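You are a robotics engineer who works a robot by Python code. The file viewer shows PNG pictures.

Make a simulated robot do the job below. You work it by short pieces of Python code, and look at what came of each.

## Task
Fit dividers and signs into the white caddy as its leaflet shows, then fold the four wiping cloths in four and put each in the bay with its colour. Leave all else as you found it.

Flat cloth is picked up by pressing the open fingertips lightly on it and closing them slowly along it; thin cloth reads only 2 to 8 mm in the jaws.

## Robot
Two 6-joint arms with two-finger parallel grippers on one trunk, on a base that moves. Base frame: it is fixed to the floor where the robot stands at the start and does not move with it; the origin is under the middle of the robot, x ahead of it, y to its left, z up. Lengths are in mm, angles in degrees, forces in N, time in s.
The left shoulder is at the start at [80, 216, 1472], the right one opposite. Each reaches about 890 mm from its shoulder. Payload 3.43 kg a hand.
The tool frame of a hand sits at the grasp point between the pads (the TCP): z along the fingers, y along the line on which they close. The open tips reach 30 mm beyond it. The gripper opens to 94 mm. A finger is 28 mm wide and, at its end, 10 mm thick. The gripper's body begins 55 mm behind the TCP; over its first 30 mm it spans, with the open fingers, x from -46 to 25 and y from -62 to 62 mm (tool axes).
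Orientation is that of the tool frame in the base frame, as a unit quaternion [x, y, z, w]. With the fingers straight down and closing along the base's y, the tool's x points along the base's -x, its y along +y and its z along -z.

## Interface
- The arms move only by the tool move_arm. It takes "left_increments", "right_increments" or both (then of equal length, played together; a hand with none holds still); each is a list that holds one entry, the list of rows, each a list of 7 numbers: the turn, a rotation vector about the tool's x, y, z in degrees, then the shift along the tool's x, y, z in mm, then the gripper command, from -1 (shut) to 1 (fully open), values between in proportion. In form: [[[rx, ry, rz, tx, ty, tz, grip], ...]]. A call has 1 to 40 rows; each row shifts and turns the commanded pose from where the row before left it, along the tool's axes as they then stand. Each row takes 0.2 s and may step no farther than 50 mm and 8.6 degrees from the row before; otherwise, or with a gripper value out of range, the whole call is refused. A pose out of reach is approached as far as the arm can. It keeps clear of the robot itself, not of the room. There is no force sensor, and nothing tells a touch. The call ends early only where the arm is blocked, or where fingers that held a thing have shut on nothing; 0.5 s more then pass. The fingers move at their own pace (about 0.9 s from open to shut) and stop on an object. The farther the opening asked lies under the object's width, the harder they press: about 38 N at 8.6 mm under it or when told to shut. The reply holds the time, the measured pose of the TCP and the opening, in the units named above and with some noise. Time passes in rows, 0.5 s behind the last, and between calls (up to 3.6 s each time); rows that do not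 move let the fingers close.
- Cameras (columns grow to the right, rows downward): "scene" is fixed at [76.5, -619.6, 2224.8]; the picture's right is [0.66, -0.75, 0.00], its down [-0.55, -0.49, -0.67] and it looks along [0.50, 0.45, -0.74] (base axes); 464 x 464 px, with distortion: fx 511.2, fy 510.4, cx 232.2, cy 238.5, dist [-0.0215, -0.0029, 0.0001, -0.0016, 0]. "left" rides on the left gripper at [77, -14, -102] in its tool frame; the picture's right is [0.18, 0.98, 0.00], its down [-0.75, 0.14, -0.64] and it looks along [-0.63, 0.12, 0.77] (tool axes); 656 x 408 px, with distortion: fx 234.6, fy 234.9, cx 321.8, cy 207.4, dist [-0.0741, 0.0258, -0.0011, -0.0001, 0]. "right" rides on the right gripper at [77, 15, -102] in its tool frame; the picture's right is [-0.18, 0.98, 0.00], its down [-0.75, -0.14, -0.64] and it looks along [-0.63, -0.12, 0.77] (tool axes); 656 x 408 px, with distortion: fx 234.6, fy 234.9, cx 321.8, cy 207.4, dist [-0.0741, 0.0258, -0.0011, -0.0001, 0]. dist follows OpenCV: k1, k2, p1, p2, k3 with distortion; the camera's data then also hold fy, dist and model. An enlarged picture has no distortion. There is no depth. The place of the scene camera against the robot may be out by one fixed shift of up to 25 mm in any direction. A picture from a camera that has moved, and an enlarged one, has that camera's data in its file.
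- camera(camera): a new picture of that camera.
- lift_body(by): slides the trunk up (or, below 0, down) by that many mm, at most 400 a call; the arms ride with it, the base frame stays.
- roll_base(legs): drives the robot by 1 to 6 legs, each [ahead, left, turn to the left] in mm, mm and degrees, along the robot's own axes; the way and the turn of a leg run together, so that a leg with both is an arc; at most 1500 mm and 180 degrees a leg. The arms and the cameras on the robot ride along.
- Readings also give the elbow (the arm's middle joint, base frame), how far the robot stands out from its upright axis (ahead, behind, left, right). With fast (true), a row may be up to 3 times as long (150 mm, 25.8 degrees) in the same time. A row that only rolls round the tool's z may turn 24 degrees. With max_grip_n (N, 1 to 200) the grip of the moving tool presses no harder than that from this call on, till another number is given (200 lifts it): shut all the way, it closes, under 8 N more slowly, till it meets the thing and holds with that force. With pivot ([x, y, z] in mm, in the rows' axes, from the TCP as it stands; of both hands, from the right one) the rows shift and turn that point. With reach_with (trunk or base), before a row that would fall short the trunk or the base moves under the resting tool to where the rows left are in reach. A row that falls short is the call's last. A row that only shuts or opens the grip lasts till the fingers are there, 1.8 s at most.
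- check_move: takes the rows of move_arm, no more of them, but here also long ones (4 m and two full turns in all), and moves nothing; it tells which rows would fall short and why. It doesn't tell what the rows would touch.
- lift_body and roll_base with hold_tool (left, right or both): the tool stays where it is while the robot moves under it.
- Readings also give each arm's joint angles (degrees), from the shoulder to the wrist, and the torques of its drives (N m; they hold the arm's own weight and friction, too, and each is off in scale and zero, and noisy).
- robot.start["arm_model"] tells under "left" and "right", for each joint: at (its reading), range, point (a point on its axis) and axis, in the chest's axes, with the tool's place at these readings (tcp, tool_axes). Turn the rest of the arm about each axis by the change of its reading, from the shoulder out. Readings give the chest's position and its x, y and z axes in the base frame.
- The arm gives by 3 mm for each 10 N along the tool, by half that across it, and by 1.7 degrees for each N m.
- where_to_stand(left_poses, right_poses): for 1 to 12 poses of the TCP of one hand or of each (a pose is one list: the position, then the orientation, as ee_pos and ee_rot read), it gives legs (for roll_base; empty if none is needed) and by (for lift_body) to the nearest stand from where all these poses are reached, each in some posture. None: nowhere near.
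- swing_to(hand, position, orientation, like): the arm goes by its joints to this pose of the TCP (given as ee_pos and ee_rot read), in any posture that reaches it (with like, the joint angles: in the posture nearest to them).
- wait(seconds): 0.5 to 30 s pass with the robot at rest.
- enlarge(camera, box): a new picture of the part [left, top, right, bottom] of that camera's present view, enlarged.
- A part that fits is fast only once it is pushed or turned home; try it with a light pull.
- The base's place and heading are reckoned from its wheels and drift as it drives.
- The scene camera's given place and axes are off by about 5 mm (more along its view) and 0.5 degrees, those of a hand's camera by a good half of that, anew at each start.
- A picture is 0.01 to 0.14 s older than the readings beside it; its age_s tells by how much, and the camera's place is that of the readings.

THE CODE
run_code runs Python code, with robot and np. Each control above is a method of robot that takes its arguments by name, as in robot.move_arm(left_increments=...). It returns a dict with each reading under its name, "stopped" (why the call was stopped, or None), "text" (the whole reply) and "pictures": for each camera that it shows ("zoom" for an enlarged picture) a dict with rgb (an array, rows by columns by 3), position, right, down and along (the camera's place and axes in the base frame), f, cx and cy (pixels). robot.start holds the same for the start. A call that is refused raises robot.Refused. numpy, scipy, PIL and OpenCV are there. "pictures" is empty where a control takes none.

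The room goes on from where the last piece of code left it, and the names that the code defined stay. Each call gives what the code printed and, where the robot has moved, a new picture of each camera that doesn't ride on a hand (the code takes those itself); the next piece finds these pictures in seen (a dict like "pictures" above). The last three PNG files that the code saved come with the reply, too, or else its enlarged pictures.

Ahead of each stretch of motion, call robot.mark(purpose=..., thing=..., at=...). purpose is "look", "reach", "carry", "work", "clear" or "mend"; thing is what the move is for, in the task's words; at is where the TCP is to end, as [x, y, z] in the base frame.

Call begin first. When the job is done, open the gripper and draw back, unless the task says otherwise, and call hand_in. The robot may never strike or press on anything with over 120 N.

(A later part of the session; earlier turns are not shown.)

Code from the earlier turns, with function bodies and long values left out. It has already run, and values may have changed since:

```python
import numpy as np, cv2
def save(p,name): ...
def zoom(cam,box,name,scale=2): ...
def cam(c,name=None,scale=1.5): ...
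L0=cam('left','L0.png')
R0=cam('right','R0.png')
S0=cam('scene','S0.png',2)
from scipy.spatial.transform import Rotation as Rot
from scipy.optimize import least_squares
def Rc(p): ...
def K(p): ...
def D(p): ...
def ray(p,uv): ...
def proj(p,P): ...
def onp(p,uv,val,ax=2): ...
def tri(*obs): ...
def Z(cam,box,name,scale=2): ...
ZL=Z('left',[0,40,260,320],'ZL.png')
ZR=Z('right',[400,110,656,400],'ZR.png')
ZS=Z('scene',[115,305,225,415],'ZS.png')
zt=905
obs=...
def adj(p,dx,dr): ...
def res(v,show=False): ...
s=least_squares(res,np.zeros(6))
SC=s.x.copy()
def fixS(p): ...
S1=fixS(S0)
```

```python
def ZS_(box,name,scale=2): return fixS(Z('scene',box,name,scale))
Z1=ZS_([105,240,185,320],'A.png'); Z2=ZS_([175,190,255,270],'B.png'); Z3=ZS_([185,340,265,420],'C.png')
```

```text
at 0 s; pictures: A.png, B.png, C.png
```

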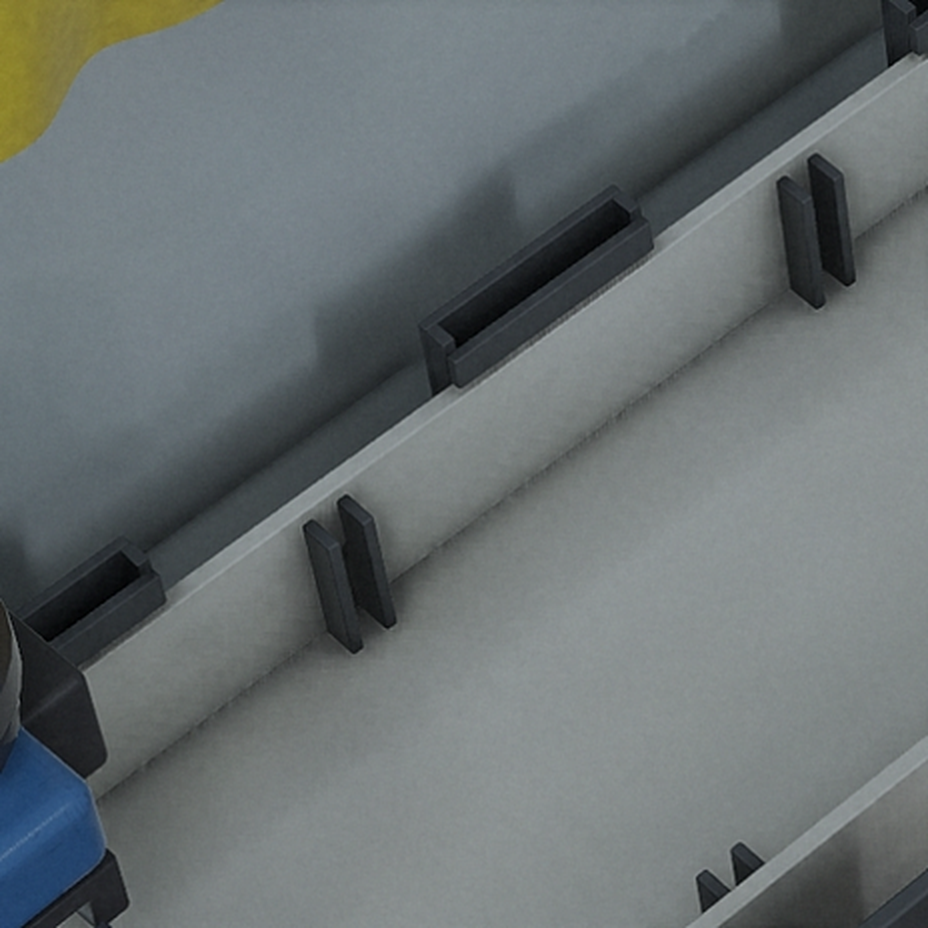

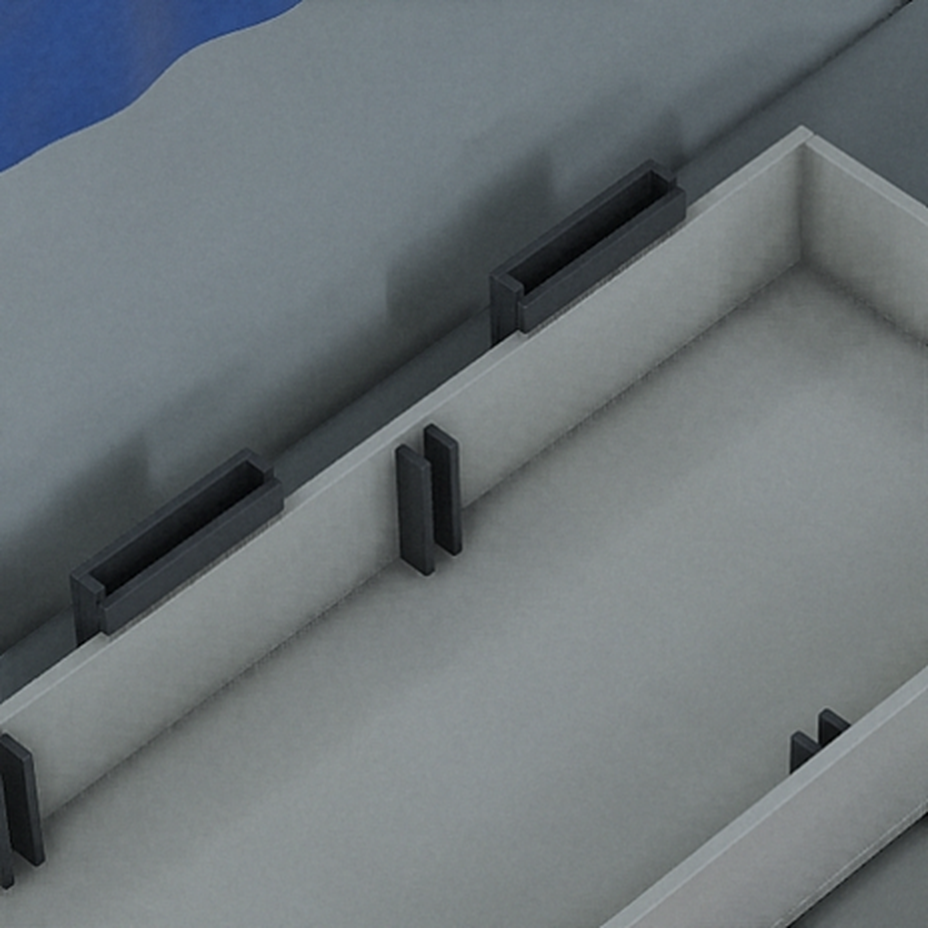

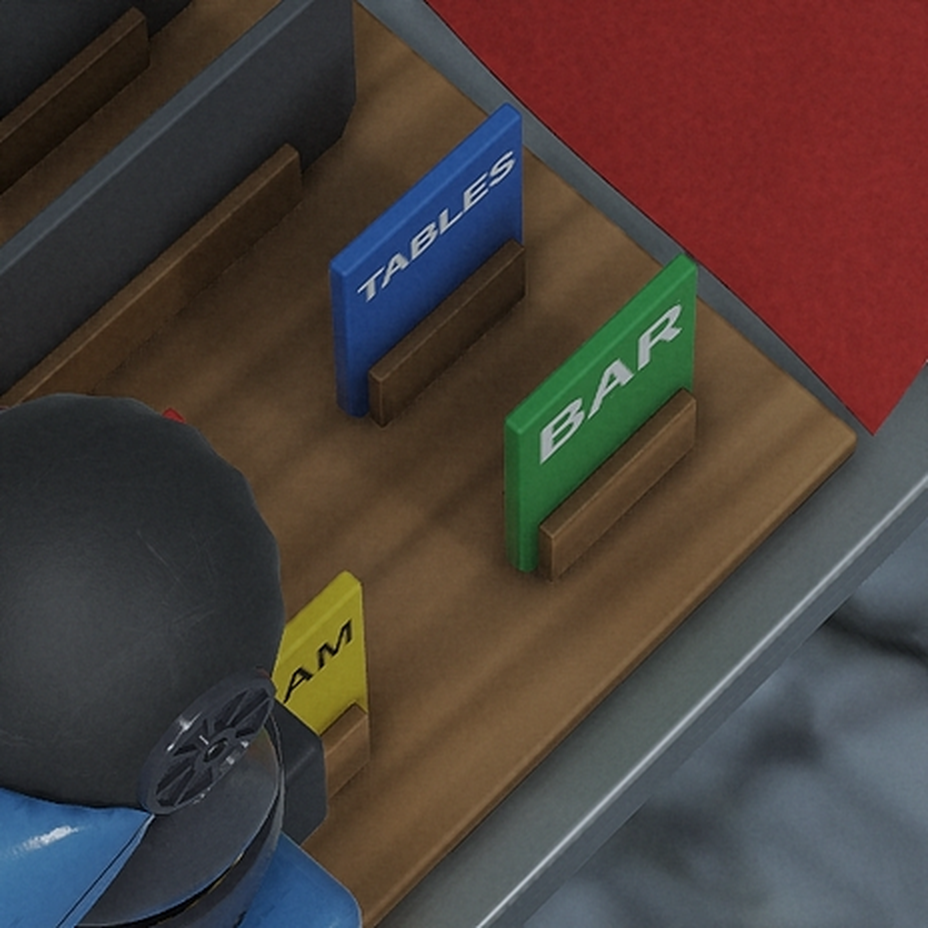

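```python
TH=np.radians(-2.5); RT=Rot.from_euler('z',TH).as_matrix()
def T(P): return np.array(P)@RT      # base -> table
def Bf(P): return np.array(P)@RT.T    # table -> base
def ont(p,uv,val,ax=2):
    o,d=ray(p,uv); o=T(o); d=T(d); return o+d*(val-o[ax])/d[ax]
print('caddy near front corner',T([418,67.9,959.6]))
print('caddy far back outer top',ont(Z2,(805,125),959.6),'inner',ont(Z2,(806,141),959.6))
vb=ont(Z2,(806,141),959.6)[1]
print('inner floor corner',ont(Z2,(802,260),vb,1))
print('back wall top edge in/out',ont(Z1,(200,587),959.6),ont(Z1,(195,572),959.6),ont(Z1,(800,147),959.6))
print('front wall',ont(Z1,(722,927),959.6),ont(Z1,(690,927),959.6),ont(Z2,(634,927),959.6),ont(Z2,(605,927),959.6))
for n,p,pts in (('rib1',Z1,[(304,525),(313,519),(338,501),(347,495)]),('rib2',Z1,[(778,181),(786,176),(809,159),(817,154)]),('rib3',Z2,[(396,449),(403,444),(425,429),(432,424)])):
    print(n,[ont(p,q,vb,1) for q in pts])
print('rib bottom',ont(Z1,(356,653),905),ont(Z1,(390,629),905),ont(Z2,(429,576),905),ont(Z2,(457,556),905))
for n,p,pts in (('h2',Z1,[(457,390),(654,248),(450,358),(648,220)]),('h4',Z2,[(524,336),(686,218),(522,307),(685,193)]),('h3',Z2,[(107,636),(284,509),(103,606),(283,483)])):
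    print(n,[ont(p,q,vb+2,1) for q in pts])
for z in (975,978):
  print('h2 top',[ont(Z1,q,z) for q in [(419,326),(613,185),(438,324),(613,197),(456,341),(632,214)]])
  print('h4 top',[ont(Z2,q,z) for q in [(490,274),(651,159),(506,272),(650,170),(523,287),(668,183)]])
print('board',ont(Z3,(856,435),904.3))
for z in (965,970,975):
  print('blue',[ont(Z3,q,z) for q in [(331,261),(343,274),(507,101),(521,114)]])
  print('green',[ont(Z3,q,z) for q in [(505,417),(518,431),(683,254),(697,267)]])
print('sign bottoms',ont(Z3,(353,418),904.3),ont(Z3,(528,573),904.3),'rails',ont(Z3,(383,426),904.3),ont(Z3,(525,295),904.3),ont(Z3,(553,581),904.3),ont(Z3,(696,445),904.3))
print('yellow',T(tri((fixS(Z3) if 0 else Z3,(346,572)),(ZR,(583,400)))[0]))
ZA=ZS_([25,95,255,275],'A.png'); ZB=ZS_([200,90,320,210],'B.png'); ZC=ZS_([25,185,115,275],'C.png')
```

```text
caddy near front corner [414.6  86.1 959.6]
caddy far back outer top [1092.7  263.7  959.6] inner [1087.8  258.7  959.6]
inner floor corner [1087.4  258.7  908.6]
back wall top edge in/out [546.7 260.9 959.6] [548.8 265.7 959.6] [756.8 261.5 959.6]
front wall [572.1  83.5 959.6] [566.6  89.3 959.6] [830.5  82.6 959.6] [825.1  88.3 959.6]
rib1 [array([579. , 258.7, 957.6]), array([582. , 258.7, 957.4]), array([590.4, 258.7, 957.3]), array([593.4, 258.7, 957.1])]
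rib2 [array([745.8, 258.7, 956.7]), array([748.7, 258.7, 956.3]), array([757.3, 258.7, 956.4]), array([760.2, 258.7, 956.1])]
rib3 [array([912.4, 258.7, 956.1]), array([915.3, 258.7, 956. ]), array([924.3, 258.7, 955.6]), array([927.2, 258.7, 955.5])]
rib bottom [581.3 251.3 905. ] [592.8 250.9 905. ] [915.5 250.1 905. ] [927.  249.8 905. ]
h2 [array([633.7, 260.7, 963.5]), array([703. , 260.7, 962.9]), array([633.5, 260.7, 977.4]), array([702.5, 260.7, 975.3])]
h4 [array([967.5, 260.7, 961.3]), array([1036.8,  260.7,  961.3]), array([967. , 260.7, 973.9]), array([1036.3,  260.7,  972.1])]
h3 [array([800.8, 260.7, 962.9]), array([869.6, 260.7, 962.1]), array([800.5, 260.7, 975.8]), array([869.9, 260.7, 972.8])]
h2 top [array([635.8, 276.9, 975. ]), array([704.2, 277.3, 975. ]), array([639.7, 273.7, 975. ]), array([701.4, 274. , 975. ]), array([639.4, 265.7, 975. ]), array([701. , 265.7, 975. ])]
h4 top [array([969.4, 276.3, 975. ]), array([1037.6,  276.1,  975. ]), array([973.2, 273.5, 975. ]), array([1034.,  273.,  975.]), array([972.3, 265.5, 975. ]), array([1033.7,  265.3,  975. ])]
h2 top [array([634.5, 274.7, 978. ]), array([702.8, 275.1, 978. ]), array([638.5, 271.6, 978. ]), array([700. , 271.8, 978. ]), array([638.1, 263.6, 978. ]), array([699.6, 263.5, 978. ])]
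h4 top [array([967.3, 274.2, 978. ]), array([1035.4,  273.9,  978. ]), array([971.2, 271.4, 978. ]), array([1031.7,  270.9,  978. ]), array([970.2, 263.4, 978. ]), array([1031.5,  263.1,  978. ])]
board [ 644.  -211.4  904.3]
blue [array([ 566.8, -112.2,  965. ]), array([ 566.4, -116.7,  965. ]), array([ 625.8, -112.4,  965. ]), array([ 625.6, -117.3,  965. ])]
green [array([ 566.6, -169.2,  965. ]), array([ 566.2, -173.8,  965. ]), array([ 625.4, -170.4,  965. ]), array([ 625.2, -175. ,  965. ])]
blue [array([ 564.9, -114.3,  970. ]), array([ 564.5, -118.7,  970. ]), array([ 623.7, -114.5,  970. ]), array([ 623.5, -119.3,  970. ])]
green [array([ 564.8, -171. ,  970. ]), array([ 564.4, -175.6,  970. ]), array([ 623.3, -172.2,  970. ]), array([ 623.1, -176.8,  970. ])]
blue [array([ 563.1, -116.3,  975. ]), array([ 562.7, -120.7,  975. ]), array([ 621.7, -116.5,  975. ]), array([ 621.5, -121.3,  975. ])]
green [array([ 563. , -172.8,  975. ]), array([ 562.6, -177.4,  975. ]), array([ 621.2, -174. ,  975. ]), array([ 621.1, -178.6,  975. ])]
sign bottoms [ 563.2 -121.2  904.3] [ 563.9 -179.2  904.3] rails [ 566.7 -127.9  904.3] [ 615.4 -128.4  904.3] [ 566.5 -184.9  904.3] [ 615.4 -185.5  904.3]
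yellow [ 519.4 -164.   950.3]
at 0 s; pictures: A.png, B.png, C.png
```

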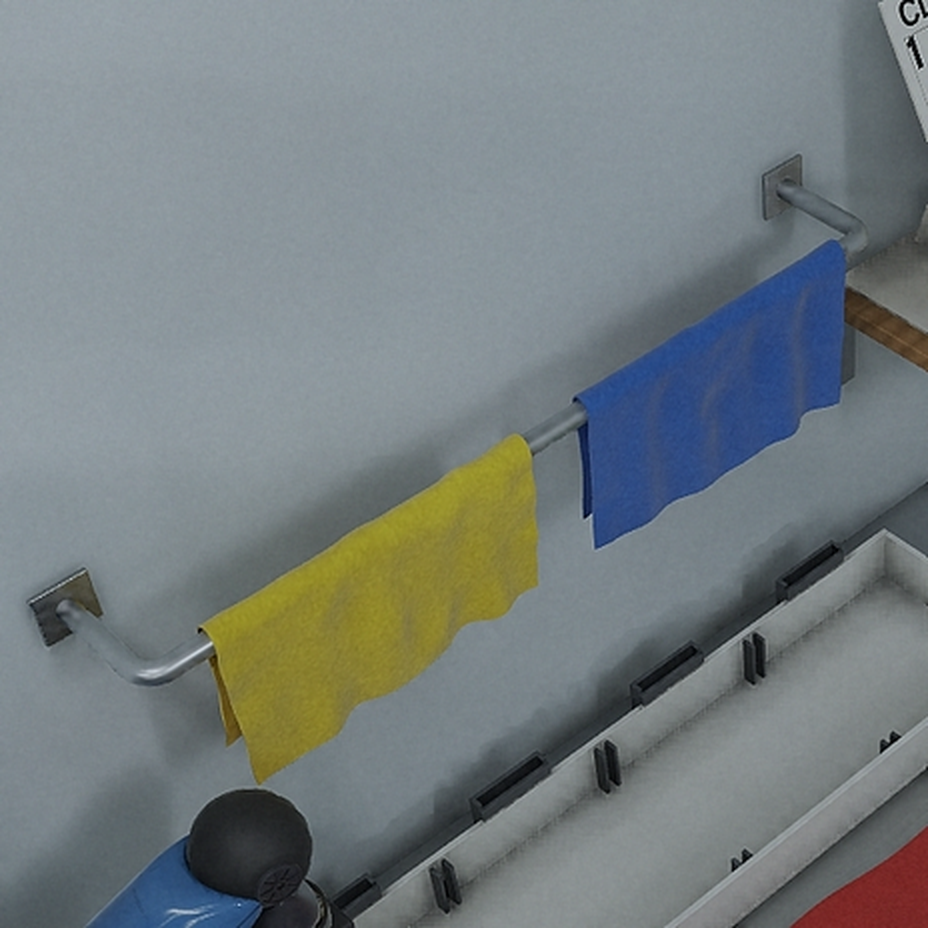

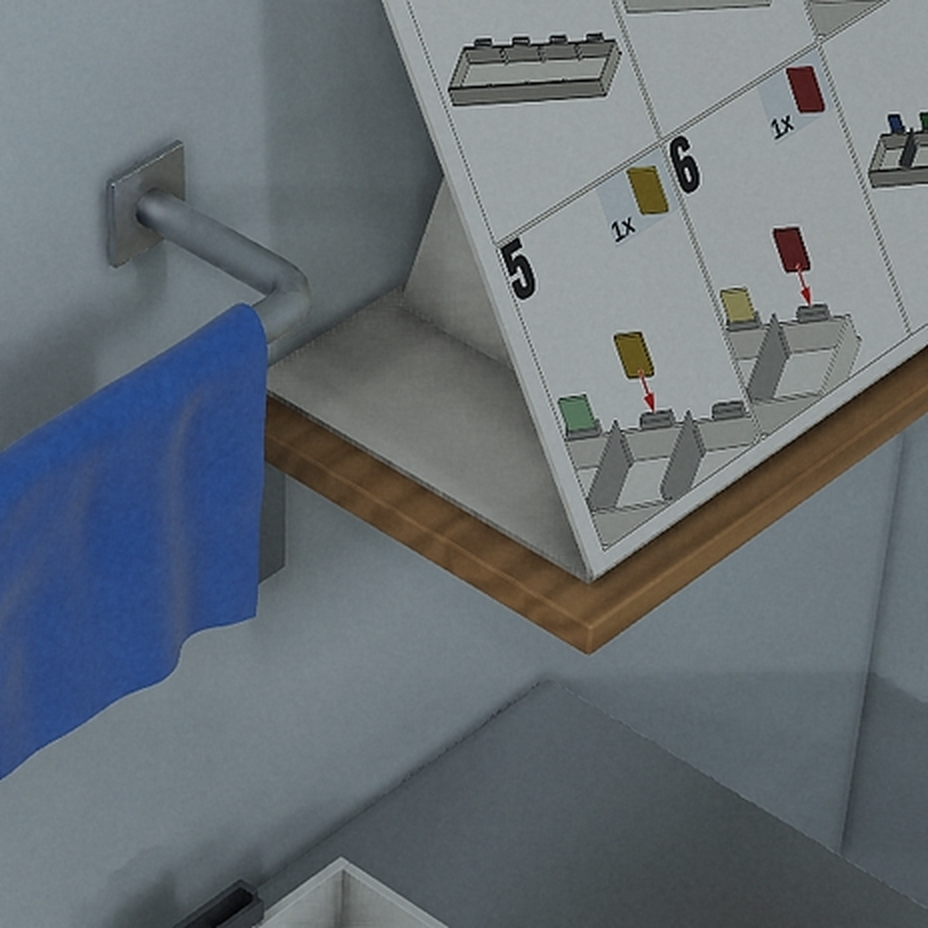

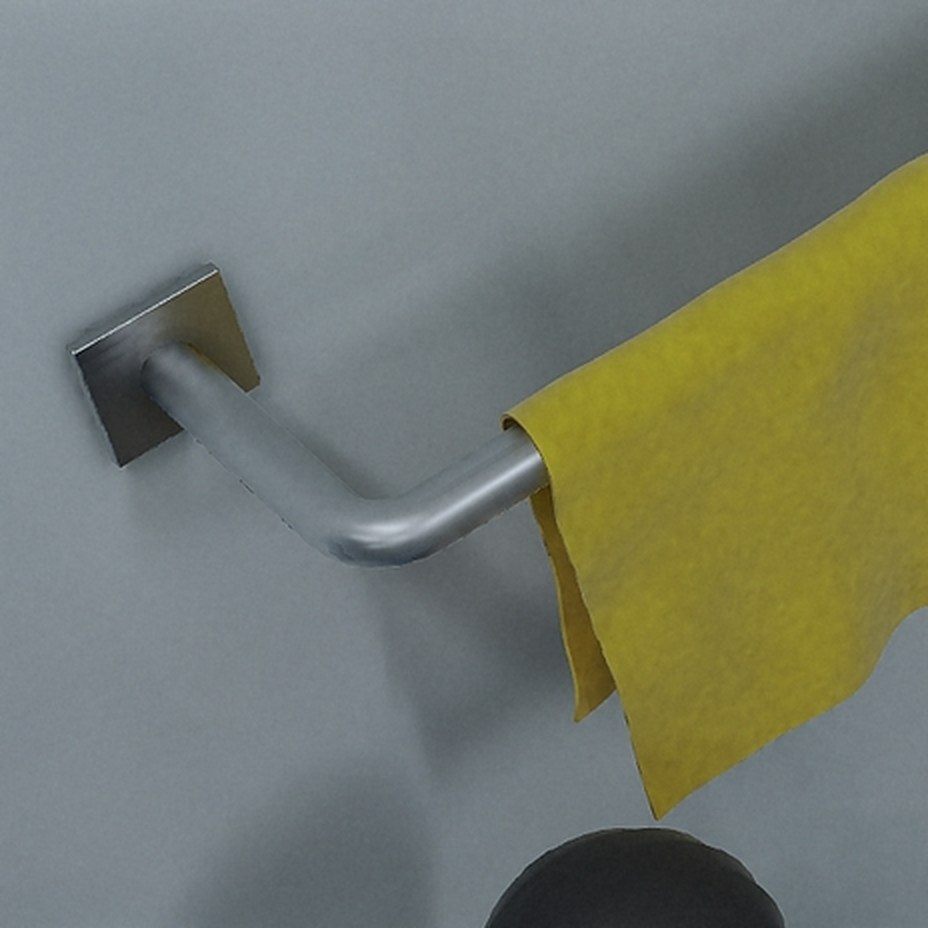

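```python
print('table back corner',ont(ZB,(548,680),900), 'back edge',ont(Z2,(906,3),900),'front',ont(Z3,(478,927),900),ont(Z3,(927,478),900), ont(S1,(786/2,511/2),900))
vw=328
m1=ont(ZC,(168,368),vw-4,1); m2=ont(ZB,(148,205),vw-4,1); print('mounts',m1,m2)
zr=(m1[2]+m2[2])/2
print('rail',ont(ZC,(520,462),zr),ont(ZA,(555,428),zr),ont(ZC,(420,525),zr))
vr=ont(ZA,(555,428),zr)[1]
print('yellow top',ont(ZC,(507,414),zr+10),ont(ZA,(515,434),zr+10),'blue top',ont(ZA,(578,397),zr+10),ont(ZA,(836,240),zr+10))
print('yellow hem',ont(ZC,(657,820),vr-10,1),ont(ZA,(538,586),vr-10,1),'back',ont(ZC,(577,722),vr+10,1))
print('blue hem',ont(ZA,(596,549),vr-10,1),ont(ZA,(839,404),vr-10,1),'back',ont(ZA,(585,520),vr+10,1))
sh=ont(ZB,(272,368),vw,1); print('shelf',sh, ont(ZB,(590,625),sh[2]-4))
for n,uv in dict(r1=(398,640),r2=(514,548),r3=(637,643),r4=(523,753),g1=(524,537),g2=(622,458),g3=(740,540),g4=(642,630)).items():
    print(n,ont(S1,np.array(uv)/2,901))
print('counter',ont(S1,(752/2,672/2),880),ont(S1,(927/2,805/2),880),T([1015,-427,0]))
AM=robot.start['arm_model']
def fk(hand,q,frames=False):
    m=AM[hand]; R=np.eye(3); t=np.zeros(3); pts=[]
    for i in range(7):
        a=np.array(m['axis'][i],float); p=np.array(m['point'][i],float)
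        pts.append(R@p+t)
        if np.linalg.norm(a)<.5: continue
        Ri=Rot.from_rotvec(a/np.linalg.norm(a)*np.radians(q[i]-m['at'][i])).as_matrix()
        t=t+R@(p-Ri@p); R=R@Ri
    P=R@np.array(m['tcp'])+t; Rt=R@np.array(m['tool_axes']).T
    return (P,Rt,pts) if frames else (P,Rt)
P,Rt,pts=fk('right',[0,0,0,0,0,0,0],True); print(P,Rt,pts)
P,Rt,pts=fk('right',[0,90,0,2,0,0,0],True); print(P,Rt,pts)
print(robot.where_to_stand(right_poses=[list(Bf([1180,-180,930]))+[0.707,-0.707,0,0]]))
```

```text
table back corner [1306.   319.6  900. ] back edge [1204.8  321.3  900. ] front [ 495.9 -229.1  900. ] [ 649.3 -229.8  900. ] [1292.5 -237.9  900. ]
mounts [ 416.9  324.  1314.6] [1034.2  324.  1313.5]
rail [ 457.6  238.4 1314. ] [ 733.3  238.2 1314. ] [ 429.9  238.1 1314. ]
yellow top [ 460.5  244.  1324. ] [ 704.3  242.9 1324. ] blue top [ 757.7  241.5 1324. ] [1003.9  239.6 1324. ]
yellow hem [ 458.2  228.2 1189.7] [ 694.3  228.2 1200.7] back [ 454.5  248.2 1214.5]
blue hem [ 747.8  228.2 1199.1] [ 995.6  228.2 1181.8] back [ 756.2  248.2 1208.4]
shelf [1110.3  328.  1192.4] [1080.2  123.4 1188.4]
r1 [660.2  47.  901. ]
r2 [913.7  39.5 901. ]
r3 [ 907.1 -217.1  901. ]
r4 [ 652.5 -213.3  901. ]
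g1 [942.2  43.  901. ]
g2 [1196.2   37.6  901. ]
g3 [1184.4 -217.3  901. ]
g4 [ 931.1 -208.2  901. ]
counter [ 999.  -367.4  880. ] [ 987. -660.  880.] [1032.7 -382.3    0. ]
[  79.8 -215.7 -884.9] [[-1.  0.  0.]
 [ 0.  1. -0.]
 [-0. -0. -1.]] [array([  79.7, -215.6,  102.1]), array([  79.8, -215.6,    0.2]), array([  79.7, -215.6, -108.5]), array([ 116.8, -215.6, -362.2]), array([  79.8, -215.7, -463.9]), array([  79.8, -215.6, -679.9]), array([  79.8, -215.6, -749.9])]
[ 965.8 -215.6   18.5] [[ 0. -0.  1.]
 [ 0.  1. -0.]
 [-1.  0.  0.]] [array([  79.7, -215.6,  102.1]), array([  79.8, -215.6,    0.2]), array([ 188.5, -215.6,    0.1]), array([ 442.2, -215.6,   37.2]), array([ 545.1, -215.6,    3.8]), array([ 760.9, -215.6,   11.3]), array([ 830.9, -215.6,   13.7])]
{'stopped': None, 'text': 'legs: [[675.0, -450.0, 0.0], [0.0, 0.0, 30.0]]\nby: -100.0', 'legs': [[675.0, -450.0, 0.0], [0.0, 0.0, 30.0]], 'by': -100.0, 'pictures': {}}
at 0 s; pictures: scene
```

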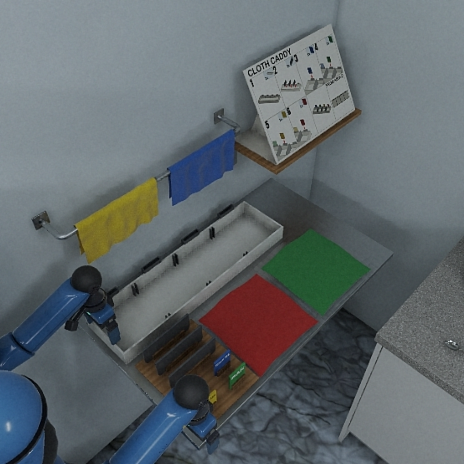

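```python
def ori(yaw=0,tilt=0,roll=0):
    """table frame: yaw 0 = camera toward -v (robot side), closing along u; tilt>0 = fingers point away from camera side; roll about tool x"""
    R0=np.array([[0,-1,0],[-1,0,0],[0,0,-1.]]).T   # cols: x=-v, y=-u, z=down
    return Rot.from_euler('z',yaw,degrees=True).as_matrix()@R0@Rot.from_euler('y',-tilt,degrees=True).as_matrix()@Rot.from_euler('x',roll,degrees=True).as_matrix()
print(ori(0,30).round(2), np.linalg.det(ori()))
def pose(P,R): return [float(x) for x in Bf(P)]+[float(x) for x in Rot.from_matrix(RT@R).as_quat()]
def wts(l=None,r=None):
    k={}
    if l: k['left_poses']=[pose(*a) for a in l]
    if r: k['right_poses']=[pose(*a) for a in r]
    try:
        o=robot.where_to_stand(**k); print(o['text'].replace('\n',' '))
    except Exception as e: print('ref',e)
wts(r=[([1002,269,1010],ori(0,40))])
wts(r=[([1002,269,1010],ori(0,0))])
wts(r=[([1250,200,930],ori(0,0))])
wts(l=[([965,-185,930],ori(0,0)),([965,30,930],ori(0,0))],r=[([1170,-185,930],ori(0,0)),([1170,30,930],ori(0,0))])
wts(l=[([680,-185,930],ori(0,0)),([680,30,930],ori(0,0))],r=[([890,-185,930],ori(0,0)),([890,30,930],ori(0,0))])
wts(l=[([1000,200,930],ori(0,0))])
wts(l=[([1100,100,930],ori(0,0))])
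wts(l=[([500,200,930],ori(0,0))],r=[([1000,200,930],ori(0,0))])
```

```text
[[ 0.  -1.   0. ]
 [-0.9  0.   0.5]
 [-0.5  0.  -0.9]] 1.0
legs: [[225.0, -75.0, 0.0], [0.0, 0.0, 60.0]] by: -300.0
legs: None by: None
legs: None by: None
legs: [[675.0, -450.0, 0.0], [0.0, 0.0, 60.0]] by: 0.0
legs: [[600.0, -450.0, 0.0], [0.0, 0.0, 60.0]] by: 0.0
legs: [[675.0, -450.0, 0.0]] by: -100.0
legs: [[675.0, -450.0, 0.0]] by: -100.0
legs: [[600.0, -375.0, 0.0], [0.0, 0.0, 90.0]] by: -100.0
at 0 s; pictures: scene
```

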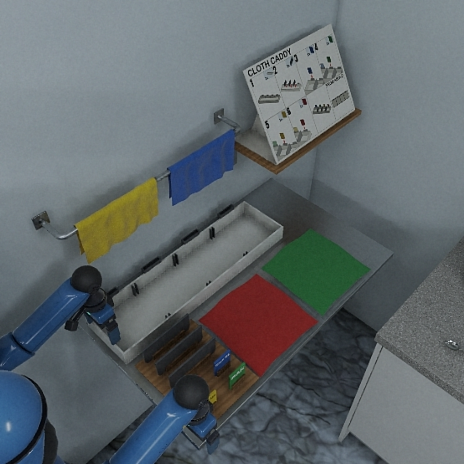

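```python
IDX=[0,1,3,4,5,6]
def chestpose(st):
    u,v,h,z=st; return np.array([u,v,z],float),Rot.from_euler('z',h,degrees=True).as_matrix()
def ik(hand,P,R,st,q0=None):
    c,Rb=chestpose(st); p=Rb.T@(np.array(P,float)-c); Rr=Rb.T@R
    rg=np.array(AM[hand]['range'])[IDX]
    def f(x):
        q=np.zeros(7);q[IDX]=x;a,b=fk(hand,q)
        return np.r_[a-p,Rot.from_matrix(b@Rr.T).as_rotvec()*200]
    best=None
    sh=np.array(AM[hand]['point'][1]); w=p-Rr[:,2]*205-sh; az=np.degrees(np.arctan2(w[1],w[0]))*(1 if hand=='left' else -1)
    seeds=[np.array(q0)[IDX]] if q0 is not None else []
    seeds+=[np.array([az,20,80,0,-90,r6]) for r6 in (0,90,-90)]
    for x0 in seeds:
        s=least_squares(f,np.clip(x0,rg[:,0]+1,rg[:,1]-1),bounds=(rg[:,0],rg[:,1]),max_nfev=60)
        e=np.linalg.norm(s.fun)
        if best is None or e<best[0]-.3: best=(e,s.x)
        if e<.3: break
    q=np.zeros(7);q[IDX]=best[1]; _,_,pts=fk(hand,q,True)
    return best[0],q,Rb@pts[3]+c,Rb@pts[5]+c
def rep(name,hand,P,R,st):
    e,q,el,w=ik(hand,P,R,st); print(f'{name:14s}{hand:6s} err {e:5.1f} q',q[IDX].round(0),'elb',el.round(0),'wr',w.round(0))
for st in [(680,-480,90,1471),(680,-450,90,1400)]:
    print(st)
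    for h,y in(('right',90),('left',-90)):
        rep('div pick',h,[533,-64,990],ori(y,15),st)
        rep('div pick',h,[533,45,1040],ori(y,15),st)
    rep('div put',"left",[586,174,1040],ori(0,15),st)
    rep('div put',"right",[753,174,1040],ori(0,15),st)
    rep('div put',"right",[920,174,990],ori(0,15),st)
    for h in('left','right'):
        rep('sign pick',h,[594,-176,970],ori(0,30),st)
        rep('sign pick',h,[490,-176,970],ori(0,30),st)
        rep('sign pick up',h,[490,-176,1040],ori(0,30),st)
    rep('sign put',"left",[502,269,1010],ori(0,30),st)
    rep('sign put',"left",[670,269,1010],ori(0,30),st)
    rep('sign put',"left",[836,269,1010],ori(0,30),st)
    rep('sign put',"right",[836,269,1010],ori(0,30),st)
    rep('sign put',"right",[1002,269,1010],ori(0,30),st)
```

```text
(680, -480, 90, 1471)
div pick      right  err   0.0 q [-43.  17.  89.  11. -96. -45.] elb [ 800. -296. 1136.] wr [ 586.  -64. 1188.]
div pick      right  err   0.0 q [-35.  33.  73.  12. -97. -53.] elb [ 766. -214. 1186.] wr [ 586.   45. 1238.]
div pick      left   err   0.0 q [  -3.   -2.  113.   16. -110.  -82.] elb [ 466. -373. 1108.] wr [ 480.  -64. 1188.]
div pick      left   err   0.0 q [  -2.   17.   98.   16. -114.  -81.] elb [ 469. -258. 1136.] wr [ 480.   45. 1238.]
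div put       left   err   0.0 q [-13.  31.  75.  -3. -92.  13.] elb [ 514. -185. 1181.] wr [ 586.  121. 1238.]
div put       right  err   0.0 q [-15.  32.  74.  -4. -92.  15.] elb [ 836. -183. 1185.] wr [ 753.  121. 1238.]
div put       right  err   0.0 q [  3.  28.  72.   1. -85.  -3.] elb [ 905. -198. 1168.] wr [ 920.  121. 1188.]
sign pick     left   err   0.0 q [-47. -29. 128. -22. -78.  47.] elb [ 361. -497. 1136.] wr [ 594. -278. 1148.]
sign pick     left   err   0.0 q [-12. -38. 132.  -7. -64.  13.] elb [ 424. -591. 1163.] wr [ 490. -278. 1148.]
sign pick up  left   err   0.0 q [-12. -37. 144.  -6. -78.  12.] elb [ 425. -586. 1160.] wr [ 490. -278. 1218.]
sign pick     right  err   0.0 q [-68.  -5. 108. -28. -92.  64.] elb [ 888. -397. 1107.] wr [ 594. -278. 1148.]
sign pick     right  err   0.0 q [-73.  11.  90. -29. -92.  70.] elb [ 795. -370. 1122.] wr [ 490. -278. 1148.]
sign pick up  right  err   0.0 q [ -73.   13.  100.  -29. -102.   64.] elb [ 783. -367. 1126.] wr [ 490. -278. 1218.]
sign put      left   err   0.0 q [ -4.  37.  56.  -2. -64.   4.] elb [ 481. -152. 1205.] wr [ 502.  167. 1188.]
sign put      left   err   0.0 q [-20.  47.  39. -12. -57.  24.] elb [ 563. -128. 1250.] wr [ 670.  167. 1188.]
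sign put      left   err  42.3 q [-33.  60.  12. -20. -42.  43.] elb [ 644. -120. 1323.] wr [ 802.  126. 1193.]
sign put      right  err   0.0 q [ -6.  38.  56.  -3. -63.   7.] elb [ 869. -151. 1207.] wr [ 836.  167. 1188.]
sign put      right  err   0.0 q [ 11.  39.  53.   6. -62. -12.] elb [ 943. -147. 1214.] wr [1002.  167. 1188.]
(680, -450, 90, 1400)
div pick      right  err   0.0 q [ -45.   17.  103.   11. -108.  -40.] elb [ 796. -271. 1064.] wr [ 586.  -64. 1188.]
div pick      right  err   0.0 q [ -37.   32.   88.   13. -110.  -48.] elb [ 762. -191. 1113.] wr [ 586.   45. 1238.]
div pick      left   err  22.2 q [  -3.   -6.  128.   17. -115.  -78.] elb [ 464. -371. 1036.] wr [ 479.  -83. 1175.]
div pick      left   err  40.1 q [  -2.   12.  114.   19. -115.  -77.] elb [ 468. -259. 1053.] wr [ 476.   19. 1212.]
div put       left   err   0.0 q [ -14.   30.   91.   -4. -106.   12.] elb [ 516. -162. 1106.] wr [ 586.  121. 1238.]
div put       right  err   0.0 q [ -16.   31.   89.   -4. -106.   14.] elb [ 835. -160. 1109.] wr [ 753.  121. 1238.]
div put       right  err   0.0 q [   3.   25.   90.    1. -100.   -3.] elb [ 905. -182. 1088.] wr [ 920.  121. 1188.]
sign pick     left   err   0.0 q [-55. -30. 141. -24. -92.  50.] elb [ 341. -458. 1069.] wr [ 594. -278. 1148.]
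sign pick     left   err   0.0 q [-16. -43. 147.  -8. -74.  16.] elb [ 405. -584. 1112.] wr [ 490. -278. 1148.]
sign pick up  left   err  60.2 q [-26. -37. 147. -18. -83.  26.] elb [ 380. -540. 1089.] wr [ 519. -261. 1162.]
sign pick     right  err   0.0 q [ -73.   -3.  120.  -30. -105.   62.] elb [ 881. -366. 1036.] wr [ 594. -278. 1148.]
sign pick     right  err   0.0 q [ -77.   12.  102.  -30. -104.   67.] elb [ 788. -346. 1053.] wr [ 490. -278. 1148.]
sign pick up  right  err   0.0 q [ -77.   16.  110.  -32. -115.   61.] elb [ 763. -340. 1062.] wr [ 490. -278. 1218.]
sign put      left   err   0.0 q [ -4.  33.  77.  -2. -80.   4.] elb [ 480. -144. 1115.] wr [ 502.  167. 1188.]
sign put      left   err   0.0 q [-21.  39.  65. -11. -77.  21.] elb [ 557. -129. 1143.] wr [ 670.  167. 1188.]
sign put      left   err   2.0 q [-35.  66.  12. -20. -55.  43.] elb [ 661.  -85. 1287.] wr [ 834.  165. 1188.]
sign put      right  err   0.0 q [ -6.  33.  77.  -3. -80.   6.] elb [ 870. -143. 1116.] wr [ 836.  167. 1188.]
sign put      right  err   0.0 q [ 11.  34.  74.   6. -79. -11.] elb [ 941. -140. 1121.] wr [1002.  167. 1188.]
at 0 s; pictures: none, as the robot has not moved
```

```python
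print([onp(R0,uv,0).round(0) for uv in [(0,0),(150,0),(300,0),(0,100),(0,200)]], [onp(S1,uv,0).round(0) for uv in [(100,463),(230,463),(400,463)]])
from scipy.spatial.transform import Slerp
# registration: table = REG_R @ reported + REG_t
REG={'R':RT.T.copy(),'t':np.zeros(3)}
ST=dict(robot.start)
def upd(r):
    for k,v in r.items():
        if k not in('pictures','text'): ST[k]=v
    return r
def cur(h):
    return REG['R']@np.array(ST[h+'_ee_pos'],float)+REG['t'], REG['R']@Rot.from_quat(ST[h+'_ee_rot']).as_matrix()
def rows_of(P0,R0,poses):
    rows=[]
    for P,R,g in poses:
        rows.append([float(x) for x in np.r_[Rot.from_matrix(R0.T@R).as_rotvec(degrees=True),R0.T@(P-P0),g]]); P0,R0=P,R
    return rows
def chk_rel(h,P,R,st):
    c,Rb=chestpose(st); p=Rb.T@(np.array(P,float)-c); Rr=Rb.T@R
    Rch=np.array(ST['chest axes']).T; Pw=Rch@p+np.array(ST['chest position']); Rw=Rch@Rr
    P0=np.array(ST[h+'_ee_pos']);R0=Rot.from_quat(ST[h+'_ee_rot']).as_matrix()
    o=robot.check_move(**{h+'_increments':[rows_of(P0,R0,[(Pw,Rw,1)])]}); print(h,P,o['text'])
for st in [(680,-480,90,1471),(620,-520,90,1471)]:
    chk_rel('right',[490,-176,970],ori(0,30),st)
    chk_rel('right',[490,-119,970],ori(0,30),st)
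    chk_rel('left',[594,-176,970],ori(0,30),st)
    chk_rel('left',[490,-176,970],ori(0,30),st)
print(ST['left_ee_rot'],ST['left_ee_pos'])
```

```text
[array([   69., -1342.,     0.]), array([ 141., -829.,    0.]), array([ 247., -295.,    0.]), array([  324., -1719.,     0.]), array([  789., -2360.,     0.])] [array([272., 276.,   0.]), array([ 633., -132.,    0.]), array([1104., -670.,    0.])]
right [490, -176, 970] right hand would fall short: row 1 (row 1: the arm would meet the robot's body; short by 115.0 mm and 8.0 degrees; no clear posture reaches the last pose from here; it does with the base 0.0 mm ahead and 200.0 to the left; with reach_with the robot looks for a place from which the rows are in reach)
right [490, -119, 970] right hand would fall short: row 1 (row 1: the arm would meet the robot's body; short by 92.0 mm and 6.0 degrees; no clear posture reaches the last pose from here; it does with the base 0.0 mm ahead and 100.0 to the left; it does with the tool turned by [26.0, 0.0, 15.0] degrees about the base axes; with reach_with the robot looks for a place from which the rows are in reach)
left [594, -176, 970] every row is in reach
left [490, -176, 970] every row is in reach
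right [490, -176, 970] right hand would fall short: row 1 (row 1: the arm would meet the robot's body; short by 41.0 mm and 3.0 degrees; no clear posture reaches the last pose from here; it does with the base 0.0 mm ahead and 100.0 to the left; it does with the tool turned by [18.0, 21.0, 11.0] degrees about the base axes; with reach_with the robot looks for a place from which the rows are in reach)
right [490, -119, 970] right hand would fall short: row 1 (row 1: the arm would meet the other arm; short by 39.0 mm and 3.0 degrees; no clear posture reaches the last pose from here; it does with the base 0.0 mm ahead and 100.0 to the left; it does with the tool turned by [13.0, 0.0, 8.0] degrees about the base axes; with reach_with the robot looks for a place from which the rows are in reach)
left [594, -176, 970] every row is in reach
left [490, -176, 970] every row is in reach
[0.0, 1.0, 0.001, 0.001] [430.5, 165.3, 999.9]
at 0 s; pictures: scene
```

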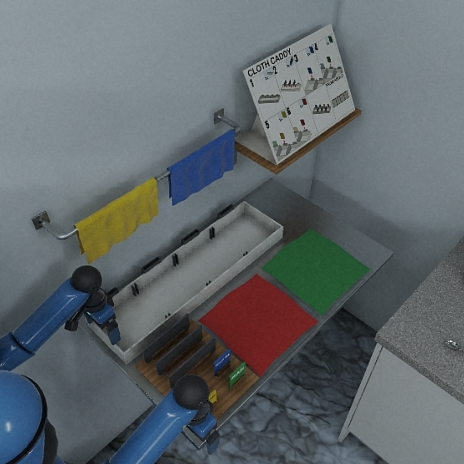

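```python
def qd(yaw): return [float(x) for x in (Rot.from_euler('z',yaw,degrees=True)*Rot.from_quat([0,1,0,0])).as_quat()]
for (x,y) in [(-300,-1300),(0,-1400),(-600,-1000),(400,-1500)]:
    o=robot.where_to_stand(right_poses=[[x,y,1100]+qd(-90)]); print((x,y),o['text'].replace('\n',' '))
for st in [(560,-540,110,1471),(560,-530,110,1440)]:
    print(st); h='right'
    rep('div pick',h,[533,-64,990],ori(90,15),st)
    rep('div pick',h,[533,-64,1090],ori(90,15),st)
    rep('div pick',h,[533,45,1060],ori(90,15),st)
    for u in (586,920):
        rep('div put',h,[u,174,1060],ori(0,15),st);rep('div put',h,[u,174,985],ori(0,15),st)
    rep('sign pick',h,[594,-176,970],ori(0,32),st)
    rep('sign pick',h,[594,-176,1060],ori(0,32),st)
    rep('sign pick',h,[490,-176,970],ori(0,32),st)
    rep('sign pick up',h,[490,-176,1060],ori(0,32),st)
    for u in (502,1002): rep('sign put',h,[u,269,1000],ori(0,32),st)
    chk_rel('right',[490,-176,970],ori(0,32),st)
    chk_rel('right',[594,-176,970],ori(0,32),st)
    chk_rel('right',[594,-176,1060],ori(0,32),st)
```

```text
(-300, -1300) legs: [[-75.0, -525.0, 0.0], [0.0, 0.0, -30.0]] by: 0.0
(0, -1400) legs: [[225.0, -675.0, 0.0], [0.0, 0.0, -15.0]] by: 0.0
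(-600, -1000) legs: [[-525.0, -225.0, 0.0], [0.0, 0.0, -15.0]] by: 0.0
(400, -1500) legs: [[150.0, -750.0, 0.0]] by: 0.0
(560, -540, 110, 1471)
div pick      right  err   0.0 q [  -5.    2.  109.   14. -104.  -61.] elb [ 715. -346. 1110.] wr [ 586.  -64. 1188.]
div pick      right  err  19.4 q [  -4.    5.  122.   16. -115.  -57.] elb [ 707. -328. 1114.] wr [ 592.  -77. 1275.]
div pick      right  err   0.0 q [   1.   21.   97.   15. -112.  -65.] elb [ 683. -238. 1145.] wr [ 586.   45. 1258.]
div put       right  err   0.0 q [  4.  32.  78.  -4. -96.  15.] elb [ 673. -177. 1183.] wr [ 586.  121. 1258.]
div put       right  err   0.0 q [  4.  30.  68.  -4. -83.  16.] elb [ 675. -186. 1176.] wr [ 586.  121. 1183.]
div put       right  err   0.0 q [ 40.  34.  75.   5. -95. -19.] elb [ 814. -173. 1190.] wr [ 920.  121. 1258.]
div put       right  err   0.0 q [ 40.  32.  64.   5. -82. -20.] elb [ 812. -180. 1184.] wr [ 920.  121. 1183.]
sign pick     right  err   0.0 q [-33. -29. 127. -26. -79.  54.] elb [ 849. -477. 1136.] wr [ 594. -285. 1144.]
sign pick     right  err   0.0 q [-33. -26. 142. -25. -95.  46.] elb [ 835. -467. 1129.] wr [ 594. -285. 1234.]
sign pick     right  err   0.0 q [-47. -14. 116. -29. -89.  64.] elb [ 782. -411. 1110.] wr [ 490. -285. 1144.]
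sign pick up  right  err   0.0 q [ -47.  -10.  130.  -30. -104.   55.] elb [ 759. -402. 1108.] wr [ 490. -285. 1234.]
sign put      right  err   0.0 q [ -3.  46.  37. -15. -54.  28.] elb [ 623. -126. 1248.] wr [ 502.  160. 1174.]
sign put      right  err   0.0 q [ 46.  53.  23.  18. -49. -34.] elb [ 871. -110. 1284.] wr [1002.  160. 1174.]
right [490, -176, 970] every row is in reach
right [594, -176, 970] every row is in reach
right [594, -176, 1060] every row is in reach
(560, -530, 110, 1440)
div pick      right  err   0.0 q [  -5.    2.  114.   14. -109.  -59.] elb [ 714. -336. 1079.] wr [ 586.  -64. 1188.]
div pick      right  err  35.8 q [  -5.    4.  127.   17. -115.  -55.] elb [ 710. -326. 1081.] wr [ 599.  -88. 1262.]
div pick      right  err   7.4 q [   1.   20.  102.   16. -115.  -63.] elb [ 682. -230. 1113.] wr [ 588.   41. 1253.]
div put       right  err   0.0 q [   3.   32.   84.   -4. -102.   15.] elb [ 672. -168. 1152.] wr [ 586.  121. 1258.]
div put       right  err   0.0 q [  3.  29.  75.  -4. -90.  16.] elb [ 676. -183. 1140.] wr [ 586.  121. 1183.]
div put       right  err   0.0 q [  40.   34.   81.    5. -101.  -19.] elb [ 815. -164. 1159.] wr [ 920.  121. 1258.]
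div put       right  err   0.0 q [ 40.  31.  72.   5. -89. -20.] elb [ 810. -177. 1148.] wr [ 920.  121. 1183.]
sign pick     right  err   0.0 q [-36. -30. 133. -26. -85.  54.] elb [ 856. -464. 1107.] wr [ 594. -285. 1144.]
sign pick     right  err   0.0 q [ -36.  -25.  147.  -27. -102.   45.] elb [ 832. -447. 1095.] wr [ 594. -285. 1234.]
sign pick     right  err   0.0 q [-49. -14. 122. -30. -95.  62.] elb [ 781. -399. 1079.] wr [ 490. -285. 1144.]
sign pick up  right  err   0.0 q [ -48.   -8.  134.  -32. -110.   53.] elb [ 749. -387. 1076.] wr [ 490. -285. 1234.]
sign put      right  err   0.0 q [ -3.  42.  50. -14. -63.  26.] elb [ 628. -133. 1197.] wr [ 502.  160. 1174.]
sign put      right  err   0.0 q [ 46.  46.  43.  16. -61. -30.] elb [ 862. -124. 1215.] wr [1002.  160. 1174.]
right [490, -176, 970] every row is in reach
right [594, -176, 970] every row is in reach
right [594, -176, 1060] every row is in reach
at 0 s; pictures: scene
```

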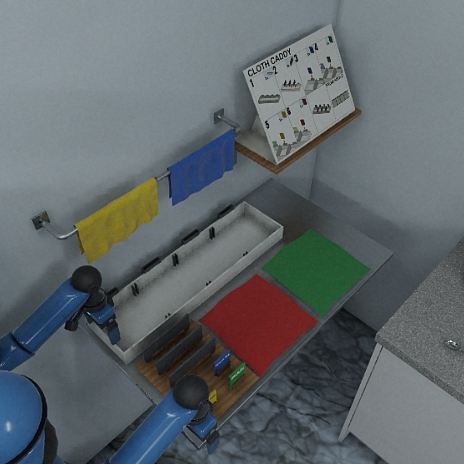

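```python
tgt=Bf([560,-535,0])[:2]; th=np.radians(107.5)
V=np.array([[np.sin(th)/th,-(1-np.cos(th))/th],[(1-np.cos(th))/th,np.sin(th)/th]])
tw=np.linalg.solve(V,tgt); print(tgt,tw)
robot.mark(purpose='reach',thing='dividers',at=[float(x) for x in Bf([653,-84,1035])])
r=upd(robot.lift_body(by=35)); print(r['text'])
fr=0.35
r=upd(robot.roll_base(legs=[[float(tw[0]*fr),float(tw[1]*fr),107.5*fr]])); print(r['text'])
R1=cam('right','R1.png'); L1=cam('left','L1.png')
```

```text
[ 536.1 -558.9] [-155.5 -887.4]
clock: 1.1
left_ee_pos: [430.0, 165.5, 1034.5]
left_ee_rot: [0.0, 1.0, 0.001, 0.001]
left_width: 94.0
left_joint angles: [-8.2, 1.7, 0.0, 112.2, -0.1, -113.7, 8.1]
left_joint torques: [-0.12, 13.09, 0.22, 8.07, -0.03, -0.09, 0.0]
left_elbow: [127.0, 209.0, 1146.0]
right_ee_pos: [392.2, -241.6, 1034.2]
right_ee_rot: [0.0, 1.0, 0.001, 0.0]
right_width: 94.0
right_joint angles: [4.8, -4.5, 0.0, 118.9, 0.1, -114.3, -4.7]
right_joint torques: [-0.26, 7.58, -0.23, 7.77, 0.08, -0.11, 0.02]
right_elbow: [88.0, -216.0, 1143.0]
trunk travel left (down, up): [-838.0, 2.0]
robot x, y, heading: [-0.9, 0.8, -0.1]
stands out: [480.0, 330.0, 300.0, 300.0]
chest position: [0.5, -0.0, 1506.5]
chest axes: [[1.0, 0.0, -0.0004], [0.0, 1.0, 0.0], [0.0004, 0.0, 1.0]]
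clock: 3.8
left_ee_pos: [294.5, 84.8, 1034.4]
left_ee_rot: [-0.314, 0.949, 0.0, 0.001]
left_width: 94.0
left_joint angles: [-8.2, 1.8, 0.0, 112.1, -0.1, -113.7, 8.1]
left_joint torques: [-0.12, 13.23, -0.25, 7.78, 0.12, -0.09, -0.05]
left_elbow: [26.0, -63.0, 1146.0]
right_ee_pos: [506.8, -265.1, 1034.9]
right_ee_rot: [-0.314, 0.949, 0.0, 0.0]
right_width: 94.0
right_joint angles: [4.9, -4.5, 0.0, 118.9, 0.1, -114.4, -4.8]
right_joint torques: [-0.21, 7.55, -0.28, 7.57, -0.01, 0.01, 0.02]
right_elbow: [249.0, -427.0, 1143.0]
trunk travel left (down, up): [-838.0, 2.0]
robot x, y, heading: [49.4, -310.2, 36.6]
stands out: [480.0, 370.0, 330.0, 370.0]
chest position: [47.9, -304.3, 1506.5]
chest axes: [[0.8022, 0.5971, -0.0005], [-0.5971, 0.8022, -0.0017], [-0.0006, 0.0017, 1.0]]
at 4 s; pictures: scene, R1.png, L1.png
```

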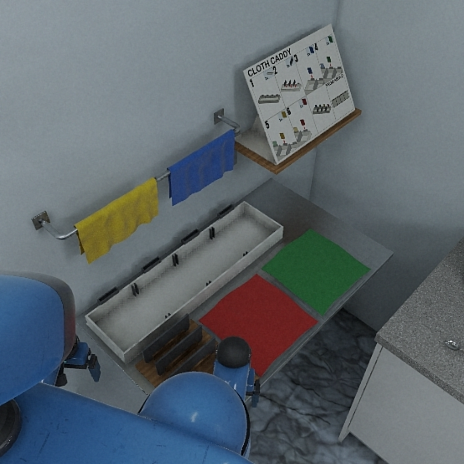

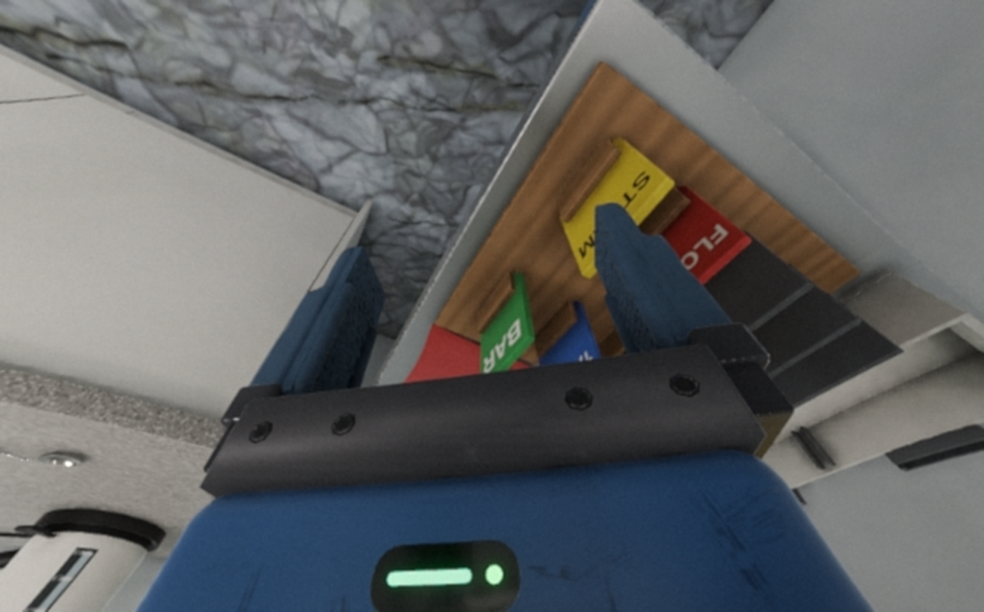

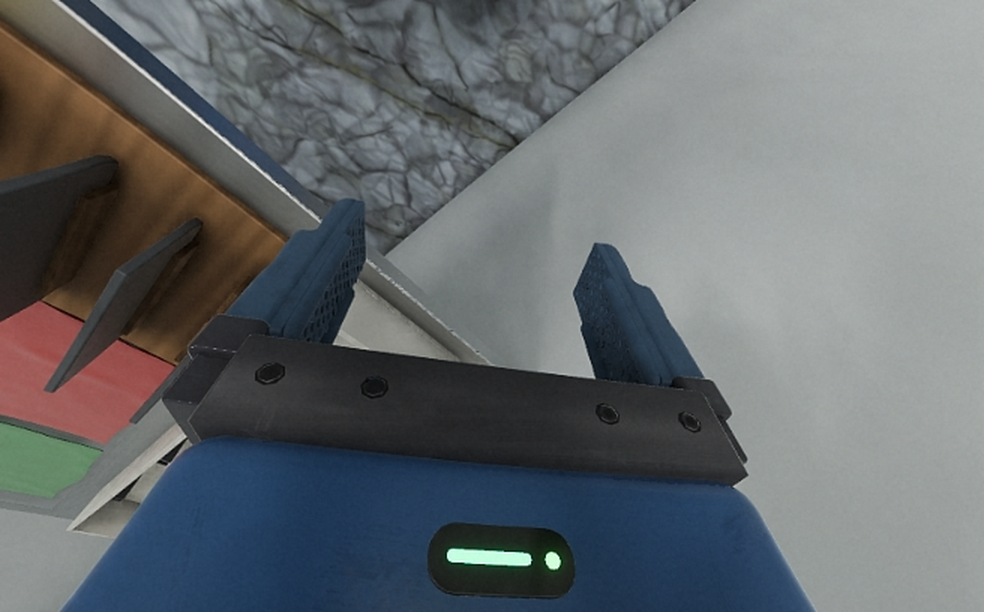

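```python
def base_t():
    x,y,h=ST['robot x, y, heading']; p=REG['R']@np.array([x,y,0])+REG['t']
    return p[0],p[1],h+np.degrees(np.arctan2(REG['R'][1,0],REG['R'][0,0]))
def arc_leg(u,v,h,frm=None):
    u0,v0,h0=frm or base_t(); d=Rot.from_euler('z',-h0,degrees=True).apply([u-u0,v-v0,0])[:2]; th=np.radians(h-h0)
    if abs(th)>1e-4:
        V=np.array([[np.sin(th)/th,-(1-np.cos(th))/th],[(1-np.cos(th))/th,np.sin(th)/th]]); d=np.linalg.solve(V,d)
    return [float(d[0]),float(d[1]),float(h-h0)]
leg=arc_leg(560,-535,110); print(leg)
r=upd(robot.roll_base(legs=[leg])); print(r['text']); print(base_t(),cur('right'))
R2=cam('right','R1.png'); L2=cam('left','L1.png')
```

```text
[-92.39042267447053, -575.7269032382844, 70.9]
clock: 8.0
left_ee_pos: [252.6, -190.1, 1034.7]
left_ee_rot: [0.8, -0.6, -0.001, 0.0]
left_width: 94.0
left_joint angles: [-8.2, 1.8, 0.0, 112.1, -0.1, -113.7, 8.1]
left_joint torques: [0.05, 12.84, -0.37, 7.64, 0.06, -0.05, -0.02]
left_elbow: [297.0, -493.0, 1146.0]
right_ee_pos: [654.6, -113.2, 1034.8]
right_ee_rot: [0.8, -0.6, 0.0, 0.0]
right_width: 94.0
right_joint angles: [4.9, -4.5, 0.0, 118.9, 0.1, -114.4, -4.8]
right_joint torques: [-0.02, 7.81, -0.11, 7.53, 0.06, -0.03, -0.02]
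right_elbow: [716.0, -412.0, 1143.0]
trunk travel left (down, up): [-838.0, 2.0]
robot x, y, heading: [533.8, -555.6, 106.5]
stands out: [480.0, 350.0, 380.0, 340.0]
chest position: [531.7, -556.9, 1506.5]
chest axes: [[-0.2799, 0.96, -0.0003], [-0.96, -0.2799, -0.0007], [-0.0008, 0.0001, 1.0]]
cut short: leg 1
(np.float64(557.5268723005763), np.float64(-531.7871629352638), np.float64(109.0)) (array([ 658.9,  -84.5, 1034.8]), array([[ 0.3, -0.9,  0. ],
       [-0.9, -0.3,  0. ],
       [ 0. ,  0. , -1. ]]))
at 8 s; pictures: scene, R1.png, L1.png
```

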